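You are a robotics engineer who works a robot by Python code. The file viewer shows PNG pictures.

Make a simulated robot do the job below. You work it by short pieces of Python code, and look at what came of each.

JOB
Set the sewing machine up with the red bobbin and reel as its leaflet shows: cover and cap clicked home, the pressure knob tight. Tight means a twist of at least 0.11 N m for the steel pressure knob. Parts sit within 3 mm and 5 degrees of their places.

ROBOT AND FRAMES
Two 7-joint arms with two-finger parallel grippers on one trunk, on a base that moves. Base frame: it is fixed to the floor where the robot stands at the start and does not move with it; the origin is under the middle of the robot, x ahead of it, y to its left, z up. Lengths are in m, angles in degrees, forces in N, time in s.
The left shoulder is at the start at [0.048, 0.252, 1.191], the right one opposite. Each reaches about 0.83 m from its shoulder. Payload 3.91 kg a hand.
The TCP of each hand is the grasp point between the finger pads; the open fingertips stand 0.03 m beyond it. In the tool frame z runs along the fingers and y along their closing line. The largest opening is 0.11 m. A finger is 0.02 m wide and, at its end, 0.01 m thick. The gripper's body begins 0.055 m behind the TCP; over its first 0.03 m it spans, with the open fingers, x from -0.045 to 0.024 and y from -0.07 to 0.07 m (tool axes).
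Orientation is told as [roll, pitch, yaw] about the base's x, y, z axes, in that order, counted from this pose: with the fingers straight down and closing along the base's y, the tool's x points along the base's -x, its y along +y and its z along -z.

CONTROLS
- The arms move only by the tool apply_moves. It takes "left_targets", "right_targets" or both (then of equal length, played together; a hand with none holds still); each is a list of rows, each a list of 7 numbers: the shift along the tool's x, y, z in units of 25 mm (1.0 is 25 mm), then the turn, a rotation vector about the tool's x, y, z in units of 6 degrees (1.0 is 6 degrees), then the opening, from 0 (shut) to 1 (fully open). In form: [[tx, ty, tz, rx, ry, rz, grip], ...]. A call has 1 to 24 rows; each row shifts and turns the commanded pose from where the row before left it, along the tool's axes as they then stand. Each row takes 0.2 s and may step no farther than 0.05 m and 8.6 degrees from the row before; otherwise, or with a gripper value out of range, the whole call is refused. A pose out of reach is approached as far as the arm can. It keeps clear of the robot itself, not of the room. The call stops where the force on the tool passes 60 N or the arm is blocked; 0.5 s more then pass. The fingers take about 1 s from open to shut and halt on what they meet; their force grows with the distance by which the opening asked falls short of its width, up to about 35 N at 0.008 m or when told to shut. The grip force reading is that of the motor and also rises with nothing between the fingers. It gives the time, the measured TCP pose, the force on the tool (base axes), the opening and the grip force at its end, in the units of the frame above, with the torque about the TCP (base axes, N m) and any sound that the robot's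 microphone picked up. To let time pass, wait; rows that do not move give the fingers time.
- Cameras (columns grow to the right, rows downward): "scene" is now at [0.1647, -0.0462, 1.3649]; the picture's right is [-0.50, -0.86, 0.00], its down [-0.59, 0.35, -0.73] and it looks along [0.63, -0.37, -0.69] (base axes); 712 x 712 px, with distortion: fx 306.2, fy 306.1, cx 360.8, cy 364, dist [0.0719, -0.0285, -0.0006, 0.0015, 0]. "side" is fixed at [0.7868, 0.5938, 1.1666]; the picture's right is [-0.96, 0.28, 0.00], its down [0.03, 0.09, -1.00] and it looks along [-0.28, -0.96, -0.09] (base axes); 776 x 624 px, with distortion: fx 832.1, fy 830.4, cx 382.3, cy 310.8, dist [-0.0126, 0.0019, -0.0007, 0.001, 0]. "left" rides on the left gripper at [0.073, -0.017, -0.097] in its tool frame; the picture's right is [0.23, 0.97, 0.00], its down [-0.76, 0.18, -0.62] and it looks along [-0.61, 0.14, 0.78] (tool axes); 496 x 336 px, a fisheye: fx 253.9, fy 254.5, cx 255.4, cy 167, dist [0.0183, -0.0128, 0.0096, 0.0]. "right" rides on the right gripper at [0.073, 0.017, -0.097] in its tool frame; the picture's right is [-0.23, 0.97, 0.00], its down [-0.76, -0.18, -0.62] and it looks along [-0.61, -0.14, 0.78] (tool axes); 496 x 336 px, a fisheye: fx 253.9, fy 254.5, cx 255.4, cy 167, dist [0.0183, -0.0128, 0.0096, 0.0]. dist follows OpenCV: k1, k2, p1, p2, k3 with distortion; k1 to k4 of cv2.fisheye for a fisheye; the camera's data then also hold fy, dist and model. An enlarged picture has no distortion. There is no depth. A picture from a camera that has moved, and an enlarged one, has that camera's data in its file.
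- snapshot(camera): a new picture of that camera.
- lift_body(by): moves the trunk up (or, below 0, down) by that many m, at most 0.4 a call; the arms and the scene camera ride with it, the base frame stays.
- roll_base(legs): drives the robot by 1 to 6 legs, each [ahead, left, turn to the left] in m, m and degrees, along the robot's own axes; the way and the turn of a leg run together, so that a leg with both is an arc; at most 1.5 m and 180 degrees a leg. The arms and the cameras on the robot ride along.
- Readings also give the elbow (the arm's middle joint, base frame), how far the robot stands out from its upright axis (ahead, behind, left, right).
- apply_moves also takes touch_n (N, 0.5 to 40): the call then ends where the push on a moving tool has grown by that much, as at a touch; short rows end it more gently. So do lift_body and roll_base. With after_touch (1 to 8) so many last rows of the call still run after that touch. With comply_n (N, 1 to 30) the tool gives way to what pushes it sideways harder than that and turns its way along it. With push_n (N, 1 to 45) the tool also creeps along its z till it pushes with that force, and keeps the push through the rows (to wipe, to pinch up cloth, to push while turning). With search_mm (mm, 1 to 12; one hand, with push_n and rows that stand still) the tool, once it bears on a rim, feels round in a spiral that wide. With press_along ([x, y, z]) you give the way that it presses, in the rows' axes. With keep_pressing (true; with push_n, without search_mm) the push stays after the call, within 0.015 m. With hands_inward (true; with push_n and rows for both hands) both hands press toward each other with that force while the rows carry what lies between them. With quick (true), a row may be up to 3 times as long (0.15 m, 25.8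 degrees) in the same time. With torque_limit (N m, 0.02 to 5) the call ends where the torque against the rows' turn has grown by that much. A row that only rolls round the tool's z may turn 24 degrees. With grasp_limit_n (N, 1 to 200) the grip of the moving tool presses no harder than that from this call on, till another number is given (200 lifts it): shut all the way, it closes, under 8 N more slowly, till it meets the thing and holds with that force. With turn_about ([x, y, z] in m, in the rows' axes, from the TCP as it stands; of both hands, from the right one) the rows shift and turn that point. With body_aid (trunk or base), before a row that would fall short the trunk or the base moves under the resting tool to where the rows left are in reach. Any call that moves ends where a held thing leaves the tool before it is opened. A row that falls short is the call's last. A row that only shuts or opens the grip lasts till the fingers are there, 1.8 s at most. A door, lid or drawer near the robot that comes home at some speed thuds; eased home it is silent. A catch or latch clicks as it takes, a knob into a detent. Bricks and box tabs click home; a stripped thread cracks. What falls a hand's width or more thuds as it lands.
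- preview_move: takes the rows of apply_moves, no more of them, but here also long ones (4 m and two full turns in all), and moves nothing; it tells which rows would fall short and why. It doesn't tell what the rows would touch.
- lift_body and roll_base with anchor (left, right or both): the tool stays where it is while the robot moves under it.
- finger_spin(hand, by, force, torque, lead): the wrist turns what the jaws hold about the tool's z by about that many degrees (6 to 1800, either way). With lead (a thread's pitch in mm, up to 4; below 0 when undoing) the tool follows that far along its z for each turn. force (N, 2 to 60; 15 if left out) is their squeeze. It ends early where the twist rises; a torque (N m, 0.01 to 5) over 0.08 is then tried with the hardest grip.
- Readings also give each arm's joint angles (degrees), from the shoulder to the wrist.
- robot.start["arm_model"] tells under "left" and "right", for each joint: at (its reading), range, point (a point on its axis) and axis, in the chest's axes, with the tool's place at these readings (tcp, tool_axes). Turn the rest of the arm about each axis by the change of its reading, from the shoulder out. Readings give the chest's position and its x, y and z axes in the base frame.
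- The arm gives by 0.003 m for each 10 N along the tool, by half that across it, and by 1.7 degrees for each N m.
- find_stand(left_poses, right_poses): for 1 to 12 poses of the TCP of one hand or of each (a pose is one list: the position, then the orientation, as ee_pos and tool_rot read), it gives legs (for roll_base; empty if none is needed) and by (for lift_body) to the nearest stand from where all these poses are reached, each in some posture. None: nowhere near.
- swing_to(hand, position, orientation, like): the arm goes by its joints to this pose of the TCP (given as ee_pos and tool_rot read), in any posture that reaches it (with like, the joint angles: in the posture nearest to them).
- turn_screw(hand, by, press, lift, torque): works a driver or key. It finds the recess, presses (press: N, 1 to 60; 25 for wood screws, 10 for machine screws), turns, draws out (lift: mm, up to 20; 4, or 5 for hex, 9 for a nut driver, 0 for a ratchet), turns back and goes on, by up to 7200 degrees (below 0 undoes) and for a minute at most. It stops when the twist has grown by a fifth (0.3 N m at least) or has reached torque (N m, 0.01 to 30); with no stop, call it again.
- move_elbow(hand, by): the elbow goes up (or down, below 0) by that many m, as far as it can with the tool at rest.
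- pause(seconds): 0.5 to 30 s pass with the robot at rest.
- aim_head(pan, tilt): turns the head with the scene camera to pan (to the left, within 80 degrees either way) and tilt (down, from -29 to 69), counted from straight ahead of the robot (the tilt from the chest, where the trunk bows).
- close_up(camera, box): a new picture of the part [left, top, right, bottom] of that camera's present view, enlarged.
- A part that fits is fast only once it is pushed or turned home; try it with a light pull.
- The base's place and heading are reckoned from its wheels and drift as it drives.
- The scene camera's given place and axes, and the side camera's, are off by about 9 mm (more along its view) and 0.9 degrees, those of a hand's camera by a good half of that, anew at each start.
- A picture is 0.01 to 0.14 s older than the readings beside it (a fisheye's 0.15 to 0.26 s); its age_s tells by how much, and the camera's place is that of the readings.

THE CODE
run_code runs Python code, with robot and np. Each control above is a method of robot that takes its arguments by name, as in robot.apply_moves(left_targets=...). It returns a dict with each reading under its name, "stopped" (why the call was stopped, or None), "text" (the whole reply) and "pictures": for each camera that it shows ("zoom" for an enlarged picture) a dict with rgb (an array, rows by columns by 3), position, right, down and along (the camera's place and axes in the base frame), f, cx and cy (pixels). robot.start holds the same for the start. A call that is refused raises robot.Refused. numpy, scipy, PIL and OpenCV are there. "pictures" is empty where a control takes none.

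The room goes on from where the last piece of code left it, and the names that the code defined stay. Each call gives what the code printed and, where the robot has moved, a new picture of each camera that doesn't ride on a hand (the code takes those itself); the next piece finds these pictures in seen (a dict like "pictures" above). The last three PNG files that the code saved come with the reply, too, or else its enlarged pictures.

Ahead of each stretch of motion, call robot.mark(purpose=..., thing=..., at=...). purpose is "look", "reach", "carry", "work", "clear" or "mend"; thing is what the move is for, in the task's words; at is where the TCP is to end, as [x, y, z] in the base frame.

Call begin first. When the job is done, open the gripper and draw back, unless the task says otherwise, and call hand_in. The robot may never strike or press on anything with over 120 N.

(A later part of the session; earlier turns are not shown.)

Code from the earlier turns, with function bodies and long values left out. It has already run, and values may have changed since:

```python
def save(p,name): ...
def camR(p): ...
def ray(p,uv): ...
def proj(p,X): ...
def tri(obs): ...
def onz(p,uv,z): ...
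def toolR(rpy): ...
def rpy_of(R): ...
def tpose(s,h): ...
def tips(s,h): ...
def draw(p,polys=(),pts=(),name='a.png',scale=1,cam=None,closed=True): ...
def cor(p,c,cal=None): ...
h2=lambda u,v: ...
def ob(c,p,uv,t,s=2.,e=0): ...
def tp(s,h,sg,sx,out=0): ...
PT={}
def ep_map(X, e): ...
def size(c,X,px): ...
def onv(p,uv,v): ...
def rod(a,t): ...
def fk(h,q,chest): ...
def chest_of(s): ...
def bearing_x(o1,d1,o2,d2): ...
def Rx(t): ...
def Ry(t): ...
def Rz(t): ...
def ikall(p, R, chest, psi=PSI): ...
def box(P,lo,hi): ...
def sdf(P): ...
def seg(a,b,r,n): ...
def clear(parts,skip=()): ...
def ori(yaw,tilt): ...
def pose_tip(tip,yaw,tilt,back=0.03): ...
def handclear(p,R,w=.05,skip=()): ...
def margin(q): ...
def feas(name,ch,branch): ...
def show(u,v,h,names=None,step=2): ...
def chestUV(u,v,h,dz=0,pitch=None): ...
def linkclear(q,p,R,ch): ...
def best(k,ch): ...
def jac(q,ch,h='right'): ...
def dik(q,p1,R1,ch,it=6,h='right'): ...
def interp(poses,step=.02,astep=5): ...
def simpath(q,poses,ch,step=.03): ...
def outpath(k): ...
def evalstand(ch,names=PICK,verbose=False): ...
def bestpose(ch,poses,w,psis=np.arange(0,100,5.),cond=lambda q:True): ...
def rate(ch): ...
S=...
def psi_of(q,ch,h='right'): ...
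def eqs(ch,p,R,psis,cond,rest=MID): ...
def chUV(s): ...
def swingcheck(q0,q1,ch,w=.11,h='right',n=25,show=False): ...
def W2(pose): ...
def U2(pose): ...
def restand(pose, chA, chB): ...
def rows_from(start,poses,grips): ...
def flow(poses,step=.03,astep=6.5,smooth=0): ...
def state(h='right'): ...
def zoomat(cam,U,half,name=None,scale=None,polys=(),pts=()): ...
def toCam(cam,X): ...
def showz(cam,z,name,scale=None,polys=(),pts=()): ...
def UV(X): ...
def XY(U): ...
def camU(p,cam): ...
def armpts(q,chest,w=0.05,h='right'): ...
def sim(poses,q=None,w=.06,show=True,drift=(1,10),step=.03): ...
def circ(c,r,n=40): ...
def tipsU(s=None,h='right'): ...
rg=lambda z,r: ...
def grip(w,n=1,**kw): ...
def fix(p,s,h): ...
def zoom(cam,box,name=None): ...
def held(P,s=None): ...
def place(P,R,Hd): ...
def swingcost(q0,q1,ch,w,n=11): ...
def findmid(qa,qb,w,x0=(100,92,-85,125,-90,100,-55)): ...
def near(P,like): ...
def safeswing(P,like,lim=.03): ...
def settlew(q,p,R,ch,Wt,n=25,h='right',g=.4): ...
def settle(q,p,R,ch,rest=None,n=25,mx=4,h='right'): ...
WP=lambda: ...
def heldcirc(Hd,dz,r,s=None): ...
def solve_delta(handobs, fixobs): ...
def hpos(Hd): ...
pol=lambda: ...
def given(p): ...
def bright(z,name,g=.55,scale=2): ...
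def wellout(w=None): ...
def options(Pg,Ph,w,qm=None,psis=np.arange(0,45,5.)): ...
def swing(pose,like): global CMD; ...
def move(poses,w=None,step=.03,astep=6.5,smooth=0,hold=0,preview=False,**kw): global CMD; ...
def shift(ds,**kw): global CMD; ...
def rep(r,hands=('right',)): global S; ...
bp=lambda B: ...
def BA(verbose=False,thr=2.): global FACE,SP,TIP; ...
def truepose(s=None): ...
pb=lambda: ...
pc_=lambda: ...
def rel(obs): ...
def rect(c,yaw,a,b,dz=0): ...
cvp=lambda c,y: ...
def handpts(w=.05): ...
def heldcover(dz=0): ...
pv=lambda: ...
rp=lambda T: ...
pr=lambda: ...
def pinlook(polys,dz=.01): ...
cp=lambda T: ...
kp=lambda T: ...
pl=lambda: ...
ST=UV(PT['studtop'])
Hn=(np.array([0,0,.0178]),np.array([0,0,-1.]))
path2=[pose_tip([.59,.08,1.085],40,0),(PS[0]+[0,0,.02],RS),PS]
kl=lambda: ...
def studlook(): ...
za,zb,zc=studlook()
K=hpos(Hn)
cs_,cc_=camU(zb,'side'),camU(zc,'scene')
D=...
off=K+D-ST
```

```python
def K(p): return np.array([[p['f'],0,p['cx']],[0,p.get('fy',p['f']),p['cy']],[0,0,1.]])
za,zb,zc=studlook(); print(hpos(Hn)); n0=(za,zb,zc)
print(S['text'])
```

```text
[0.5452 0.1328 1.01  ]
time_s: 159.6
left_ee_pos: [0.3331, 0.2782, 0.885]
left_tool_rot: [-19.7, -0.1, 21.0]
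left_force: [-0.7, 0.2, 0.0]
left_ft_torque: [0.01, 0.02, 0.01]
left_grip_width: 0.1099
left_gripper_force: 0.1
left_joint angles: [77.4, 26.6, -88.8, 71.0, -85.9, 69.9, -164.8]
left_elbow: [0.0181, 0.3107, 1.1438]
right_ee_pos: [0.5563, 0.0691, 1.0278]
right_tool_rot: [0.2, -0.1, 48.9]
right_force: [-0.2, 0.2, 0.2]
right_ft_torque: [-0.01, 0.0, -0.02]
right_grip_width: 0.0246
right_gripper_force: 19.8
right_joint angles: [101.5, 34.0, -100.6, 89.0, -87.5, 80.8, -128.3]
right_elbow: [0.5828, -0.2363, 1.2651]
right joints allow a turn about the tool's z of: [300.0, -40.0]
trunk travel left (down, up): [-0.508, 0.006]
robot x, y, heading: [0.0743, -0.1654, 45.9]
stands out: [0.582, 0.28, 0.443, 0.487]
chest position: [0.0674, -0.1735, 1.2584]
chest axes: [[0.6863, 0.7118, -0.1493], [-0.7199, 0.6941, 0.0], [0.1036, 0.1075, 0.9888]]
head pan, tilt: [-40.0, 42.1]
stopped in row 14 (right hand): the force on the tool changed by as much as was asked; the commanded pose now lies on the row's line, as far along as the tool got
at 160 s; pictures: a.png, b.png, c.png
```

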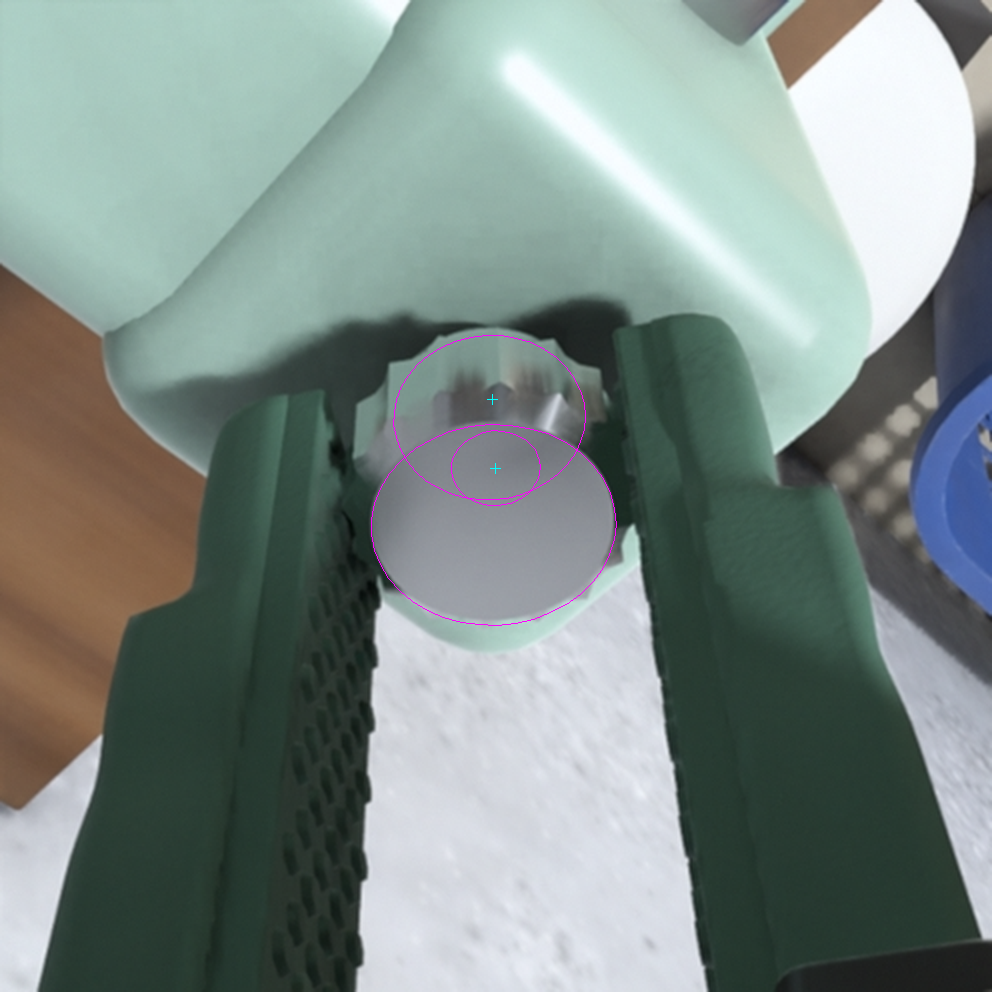

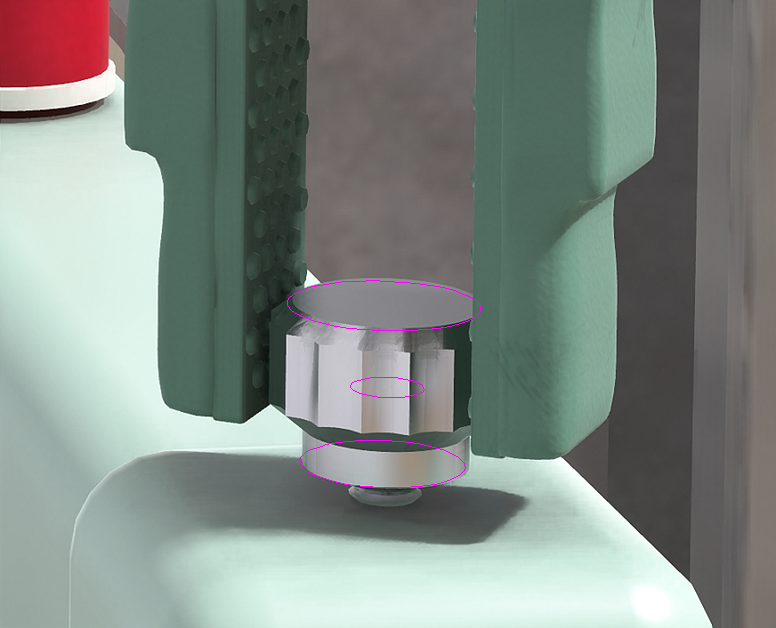

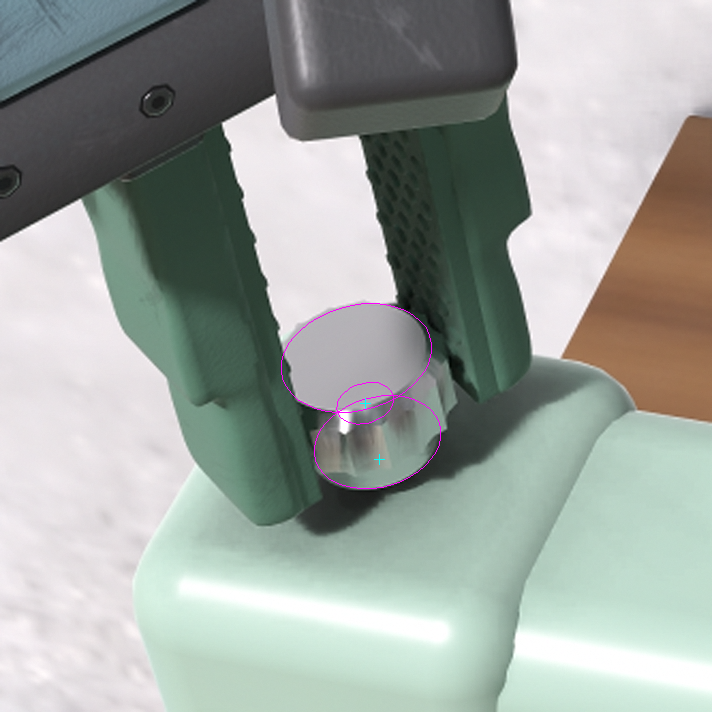

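```python
p0=U2(tpose(S,'right'))[0]
robot.mark(purpose="work",thing="pressure knob",at=XY(p0-[0,0,.0037]).tolist())
r=rep(robot.finger_spin(hand='right',by=360,force=15,torque=.17,lead=1.25)); state(); CMD=None
za,zb,zc=studlook(); n1=(za,zb,zc)
```

```text
t 172.3 ['fingers rolled: 360.0', 'strokes: 3'] 
   {'force': [0.2, 0.6, 0.1], 'mean force': [-0.08, -0.33, 0.31], 'ft_torque': [0.01, 0.02, 0.01], 'grip_width': 0.0386, 'gripper_force': 0.1, 'joint angles': [93.5, 34.5, -88.7, 88.8, -94.2, 88.3, 51.6]} chest z 1.258
   uv tcp [0.5455 0.1327 1.0282] tip [0.5455 0.1327 0.9982] rpy [   0.    -0.1 -125.1] psi 91.7 (0.1212, 'elbow', 'leaflet') (0.0054, 'hand', 'arm')
at 172 s; pictures: scene, side, a.png, b.png, c.png
```

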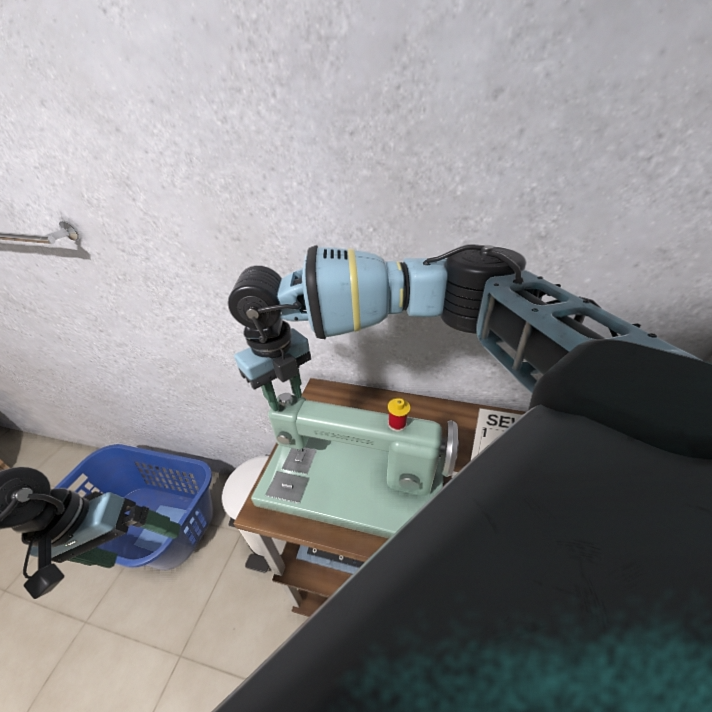

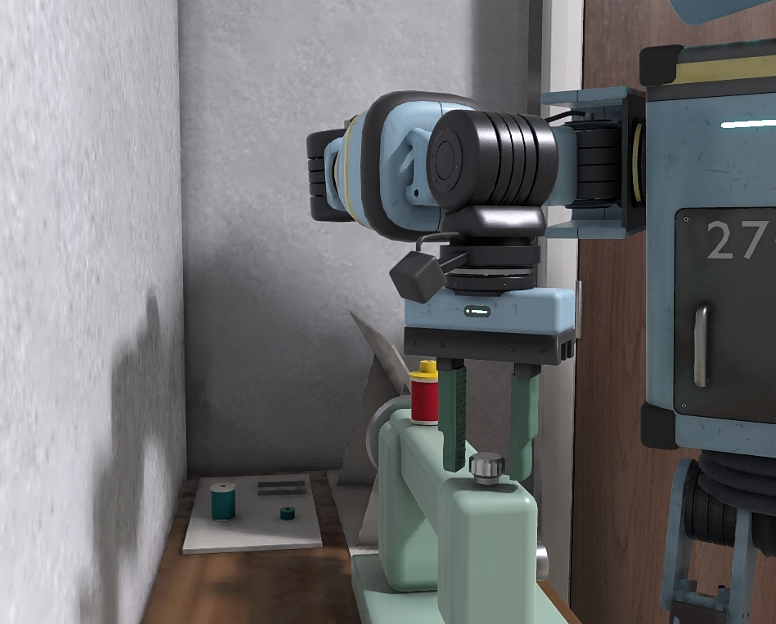

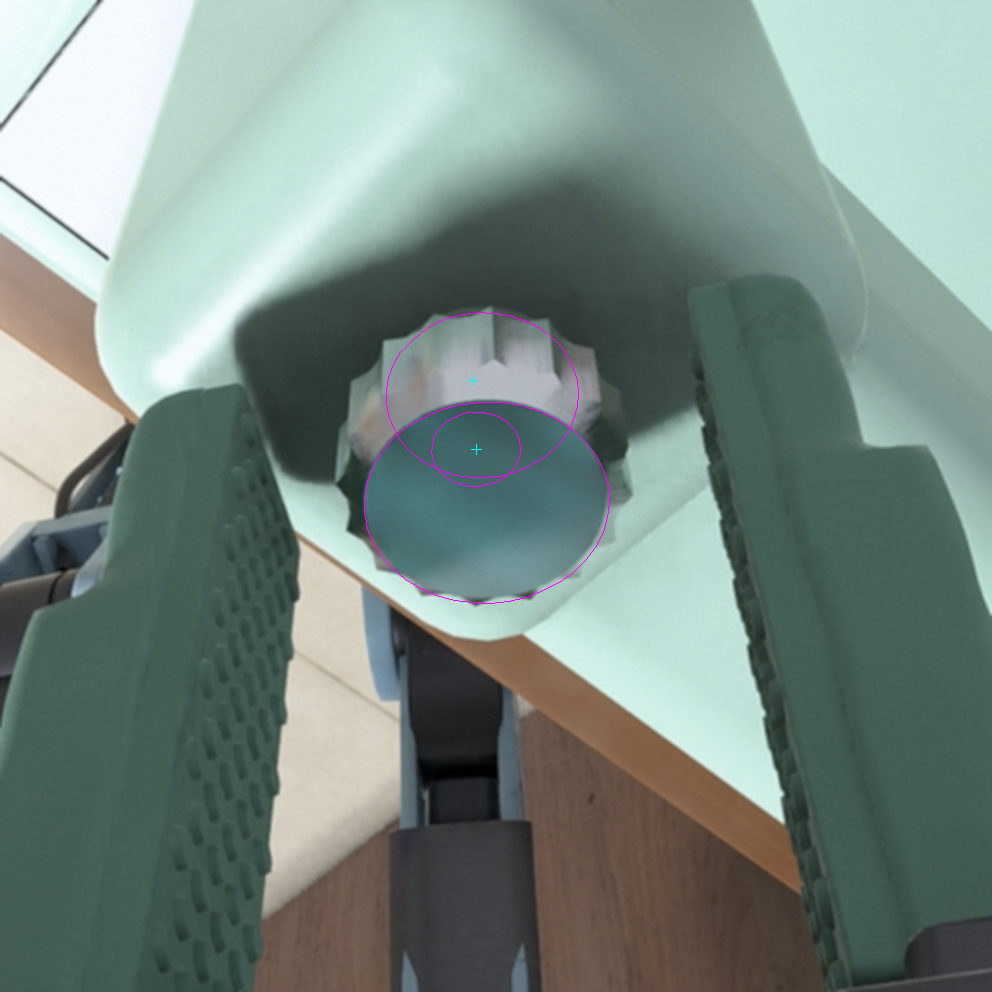

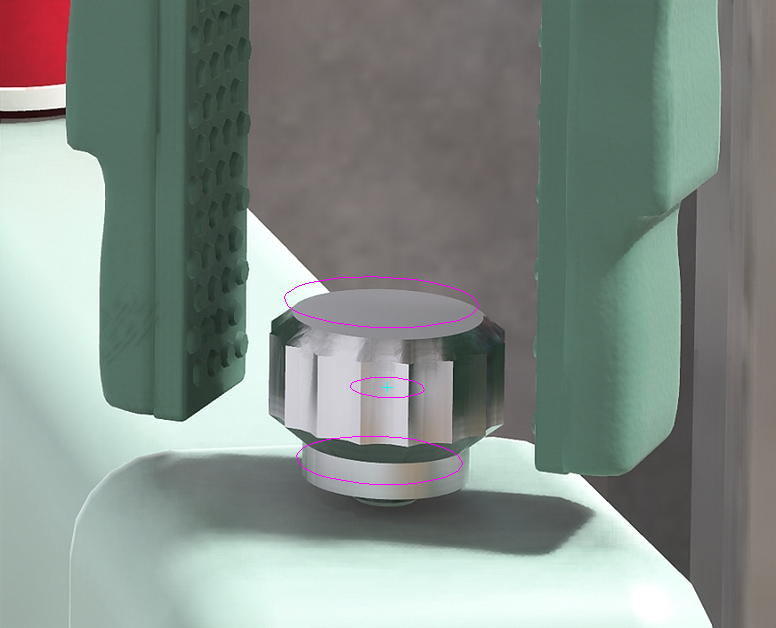

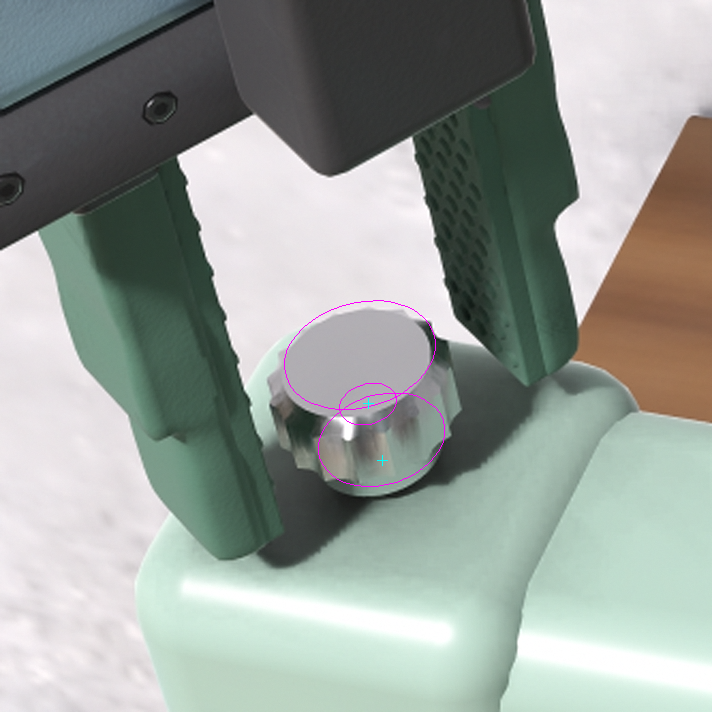

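```python
r=rep(robot.finger_spin(hand='right',by=1080,force=15,torque=.17,lead=1.25)); state(); CMD=None
print(r['text'])
za,zb,zc=studlook(); n2=(za,zb,zc)
```

```text
t 209.8 ['fingers rolled: 724.0', 'strokes: 7', 'stopped: the twist at the wrist rose to the torque asked for'] STOP
   {'force': [0.2, -0.4, -0.1], 'mean force': [0.0, 0.16, 0.08], 'ft_torque': [-0.02, 0.01, 0.02], 'grip_width': 0.0387, 'gripper_force': 0.0, 'joint angles': [86.0, 34.0, -78.2, 89.2, -100.6, 94.0, -3.8]} chest z 1.2579
   uv tcp [0.5446 0.1338 1.0245] tip [0.5445 0.1341 0.9945] rpy [  0.    0.5 -70.3] psi 100.5 (0.089, 'elbow', 'leaflet') (0.0023, 'hand', 'arm')
time_s: 209.8
left_ee_pos: [0.3331, 0.2782, 0.8851]
left_tool_rot: [-19.7, -0.1, 21.0]
left_force: [-0.3, 0.4, 0.3]
left_mean force: [0.06, -0.17, -0.2]
left_ft_torque: [0.05, -0.01, -0.01]
left_grip_width: 0.1099
left_gripper_force: 0.2
left_joint angles: [77.6, 26.7, -88.8, 71.2, -85.9, 69.9, -164.6]
left_elbow: [0.0171, 0.3106, 1.1434]
right_ee_pos: [0.5558, 0.0703, 1.0245]
right_tool_rot: [0.0, 0.5, -76.4]
right_force: [0.2, -0.4, -0.1]
right_mean force: [0.0, 0.16, 0.08]
right_ft_torque: [-0.02, 0.01, 0.02]
right_grip_width: 0.0387
right_gripper_force: 0.0
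right_joint angles: [86.0, 34.0, -78.2, 89.2, -100.6, 94.0, -3.8]
right_elbow: [0.5761, -0.2394, 1.1959]
trunk travel left (down, up): [-0.507, 0.007]
robot x, y, heading: [0.0743, -0.1654, 45.9]
stands out: [0.582, 0.28, 0.443, 0.488]
chest position: [0.0678, -0.1731, 1.2579]
chest axes: [[0.686, 0.7115, -0.1521], [-0.7199, 0.6941, 0.0], [0.1056, 0.1095, 0.9884]]
head pan, tilt: [-40.0, 42.1]
fingers rolled: 724.0
strokes: 7
stopped: the twist at the wrist rose to the torque asked for
at 210 s; pictures: scene, side, a.png, b.png, c.png
```

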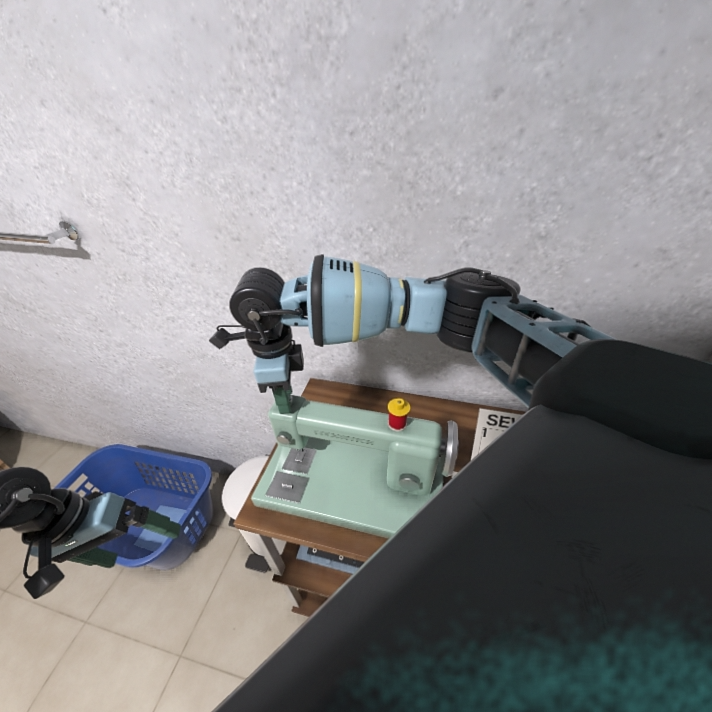

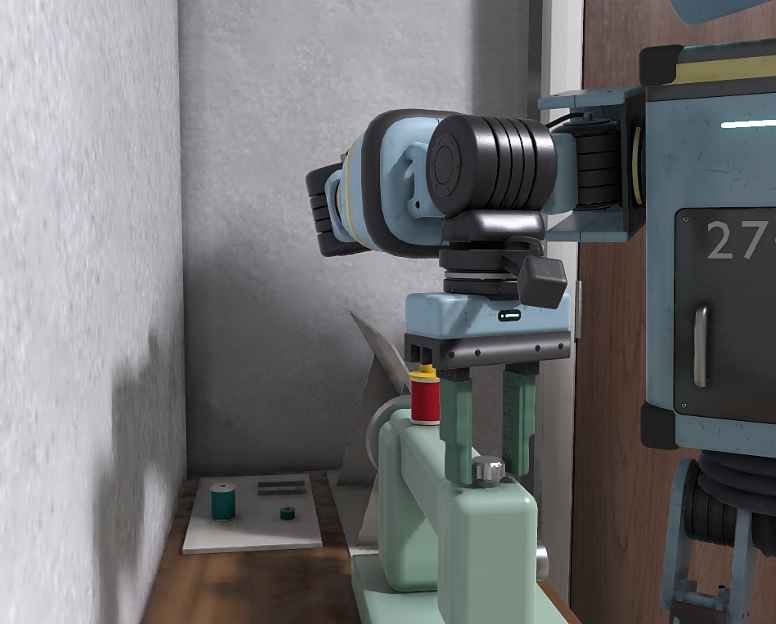

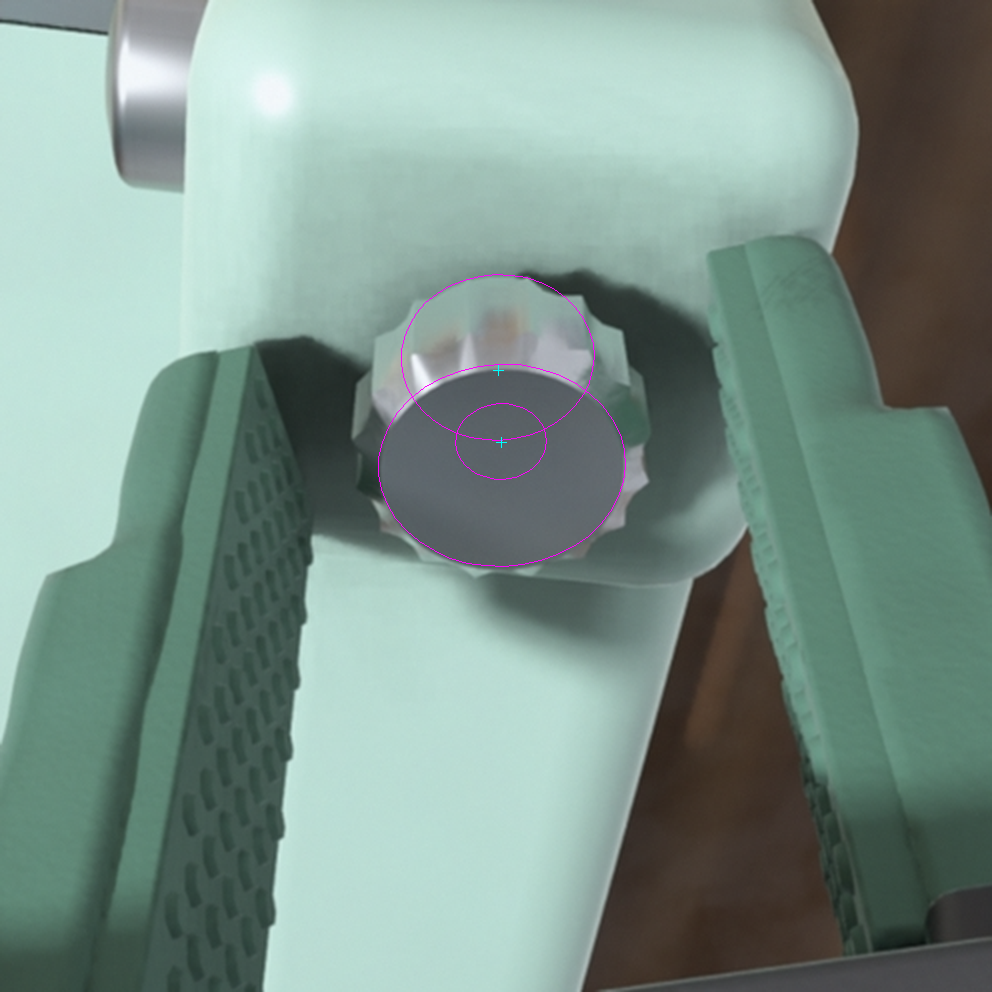

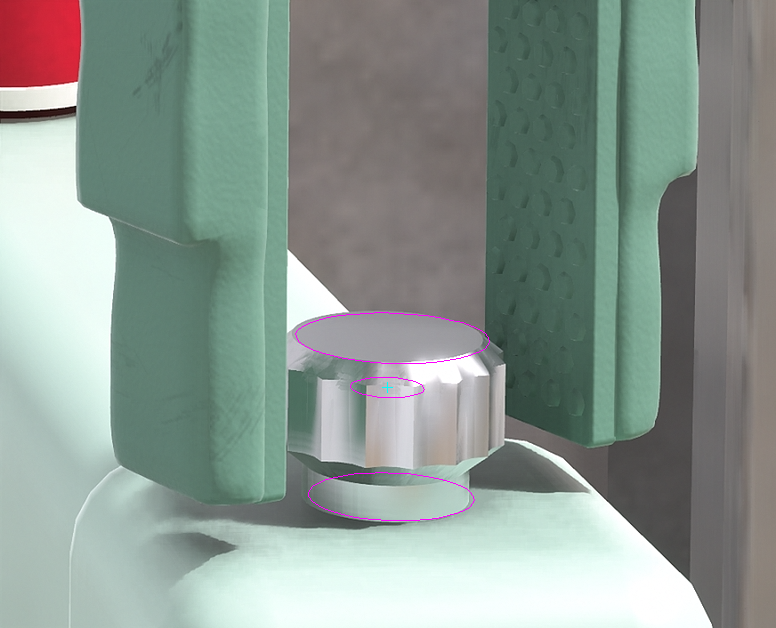

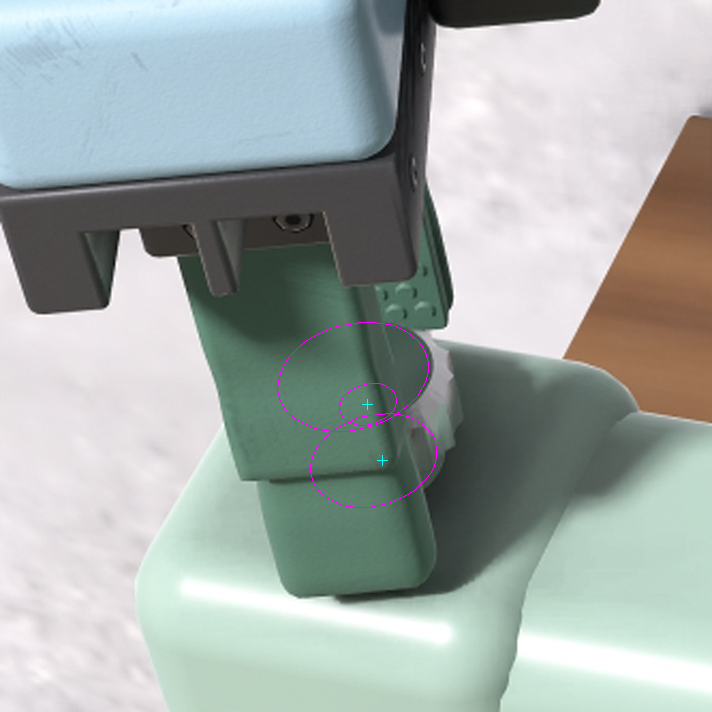

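```python
pe=[pose_tip([.5446,.1336,1.03],-70,0),pose_tip([.55,.15,1.12],-70,8)]
sim(pe,w=.07,drift=(0,1,10)); print(move(pe,w=.07,smooth=1,step=.025,preview=True))
robot.mark(purpose="clear",thing="pressure knob",at=XY(pe[-1][0]).tolist())
move(pe,w=.07,smooth=1,step=.025)
zoomat('side',np.array([.544,.04,1.01]),85,'a.png')
zoomat('scene',np.array([.53,.02,.93]),115,'b.png')
print({k:np.round(UV(v),4) for k,v in PT.items()})
```

```text
drift 0 [100.  25. -77.  76. -94. 111.  -7.] psi 101 (0.0975, 'elbow', 'leaflet') (0.0203, 'hand', 'arm') margin 4 err 0.0
 drift 1 [108.  25. -90.  76. -84. 104.  -7.] psi 89 (0.1121, 'elbow', 'leaflet') (0.0203, 'hand', 'arm') margin 11 err 0.0
 drift 10 [108.  25. -91.  76. -84. 103.  -7.] psi 88 (0.1269, 'elbow', 'leaflet') (0.0203, 'hand', 'arm') margin 12 err 0.0
(7, 'every row is in reach')
t 211.7 [] 
   {'force': [-0.3, -0.8, -0.5], 'ft_torque': [-0.02, -0.01, 0.0], 'grip_width': 0.0699, 'gripper_force': 0.1, 'joint angles': [106.2, 25.3, -88.0, 75.7, -85.6, 104.9, -7.3]} chest z 1.2584
   uv tcp [0.5484 0.1539 1.1473] tip [0.5498 0.1498 1.1176] rpy [ -0.2  -8.3 -69.9] psi 90.2 (0.1389, 'shoulder', 'frame') (0.1258, 'hand', 'arm')
   off target mm [-0.2 -0.1 -2.4]
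{'bob': array([ 0.7433, -0.5773,  0.7994]), 'cap': array([ 0.7217, -0.3418,  0.8021]), 'knob': array([ 0.6627, -0.3311,  0.8062]), 'lBL': array([ 0.4065, -0.2092,  0.7854]), 'lBR': array([ 0.4061, -0.6271,  0.7876]), 'lTL': array([ 0.556 , -0.2071,  1.045 ]), 'lTR': array([ 0.5554, -0.6279,  1.0439]), 'mat1': array([ 0.7989, -0.3007,  0.7872]), 'pinbase': array([ 0.5428, -0.0806,  0.9864]), 'pintop': array([ 0.5427, -0.0802,  1.044 ]), 'ring': array([0.4699, 0.1301, 0.7979]), 'studtop': array([0.5447, 0.133 , 1.0009]), 'tBL': array([0.8323, 0.2166, 0.7742]), 'tFL': array([0.3923, 0.2192, 0.7777]), 'tFR': array([ 0.3823, -0.6336,  0.7829]), 'teal': array([ 0.7535, -0.4049,  0.8317]), 'wBL': array([0.498 , 0.1676, 0.8147]), 'wBR': array([0.497 , 0.0919, 0.8149]), 'wFL': array([0.4424, 0.1682, 0.815 ]), 'wFR': array([0.4417, 0.0925, 0.8148]), 'case': array([ 0.6634, -0.4497,  0.8024]), 'cvB': array([ 0.7901, -0.4963,  0.7912]), 'cvD': array([ 0.7002, -0.5163,  0.7917]), 'mat3': array([ 0.6283, -0.5978,  0.7875]), 'pFL': array([0.5045, 0.1596, 0.8154]), 'pFR': array([0.5038, 0.0998, 0.8155]), 'reel': array([ 0.6489, -0.5748,  0.8315]), 'tealbob': array([ 0.6686, -0.394 ,  0.7995]), 'cvA': array([ 0.7482, -0.4599,  0.7919]), 'cvC': array([ 0.742 , -0.5527,  0.791 ])}
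at 212 s; pictures: scene, side, a.png, b.png
```

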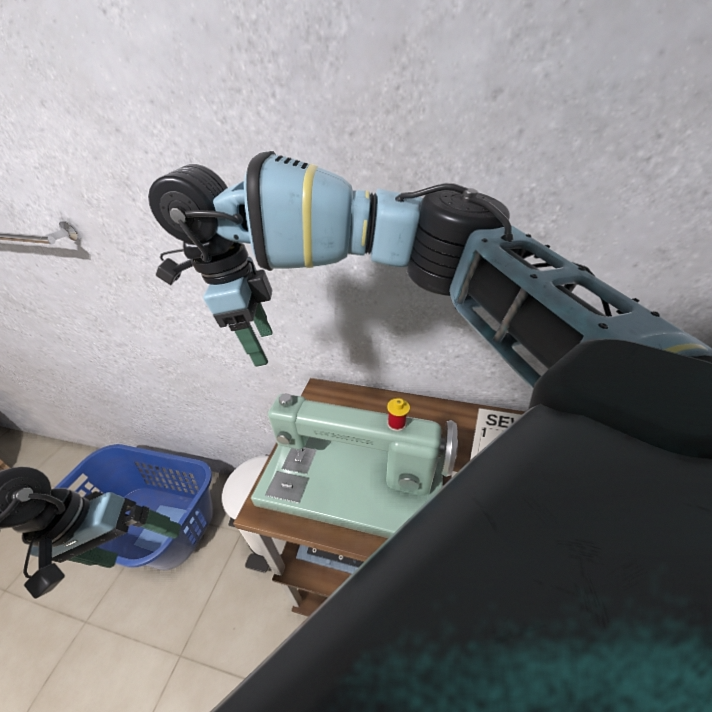

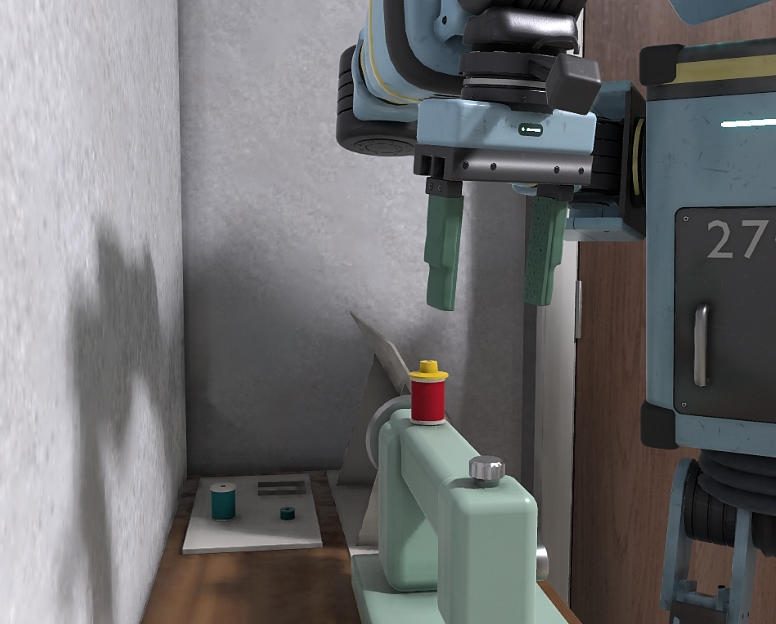

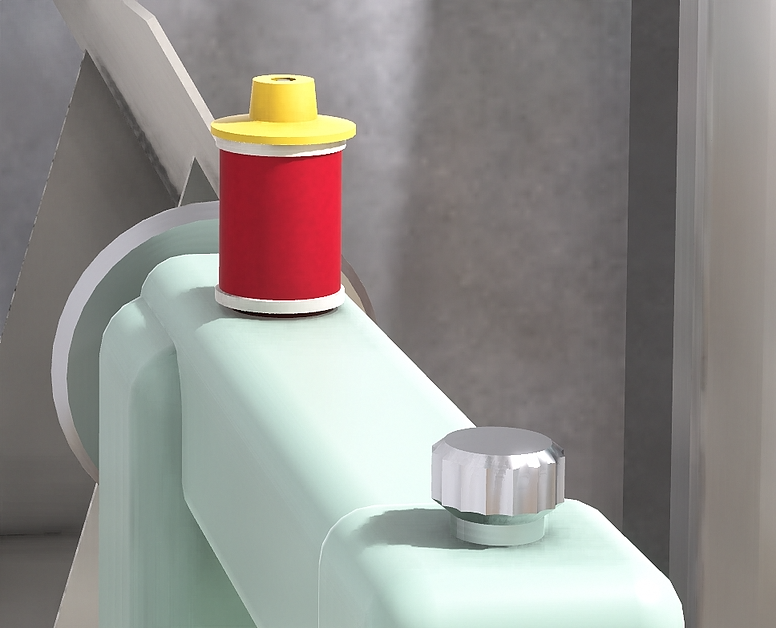

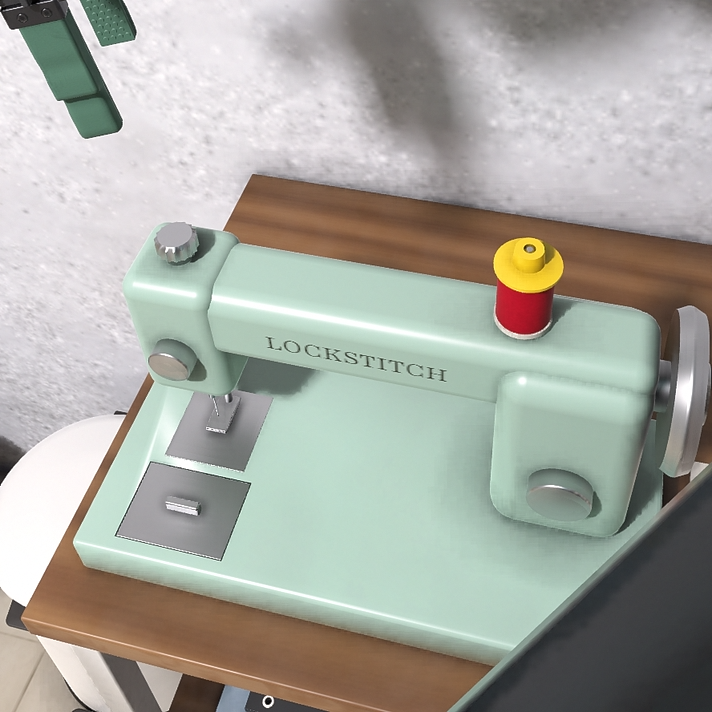

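Request:
hand_in()

```text
Handed in.
```

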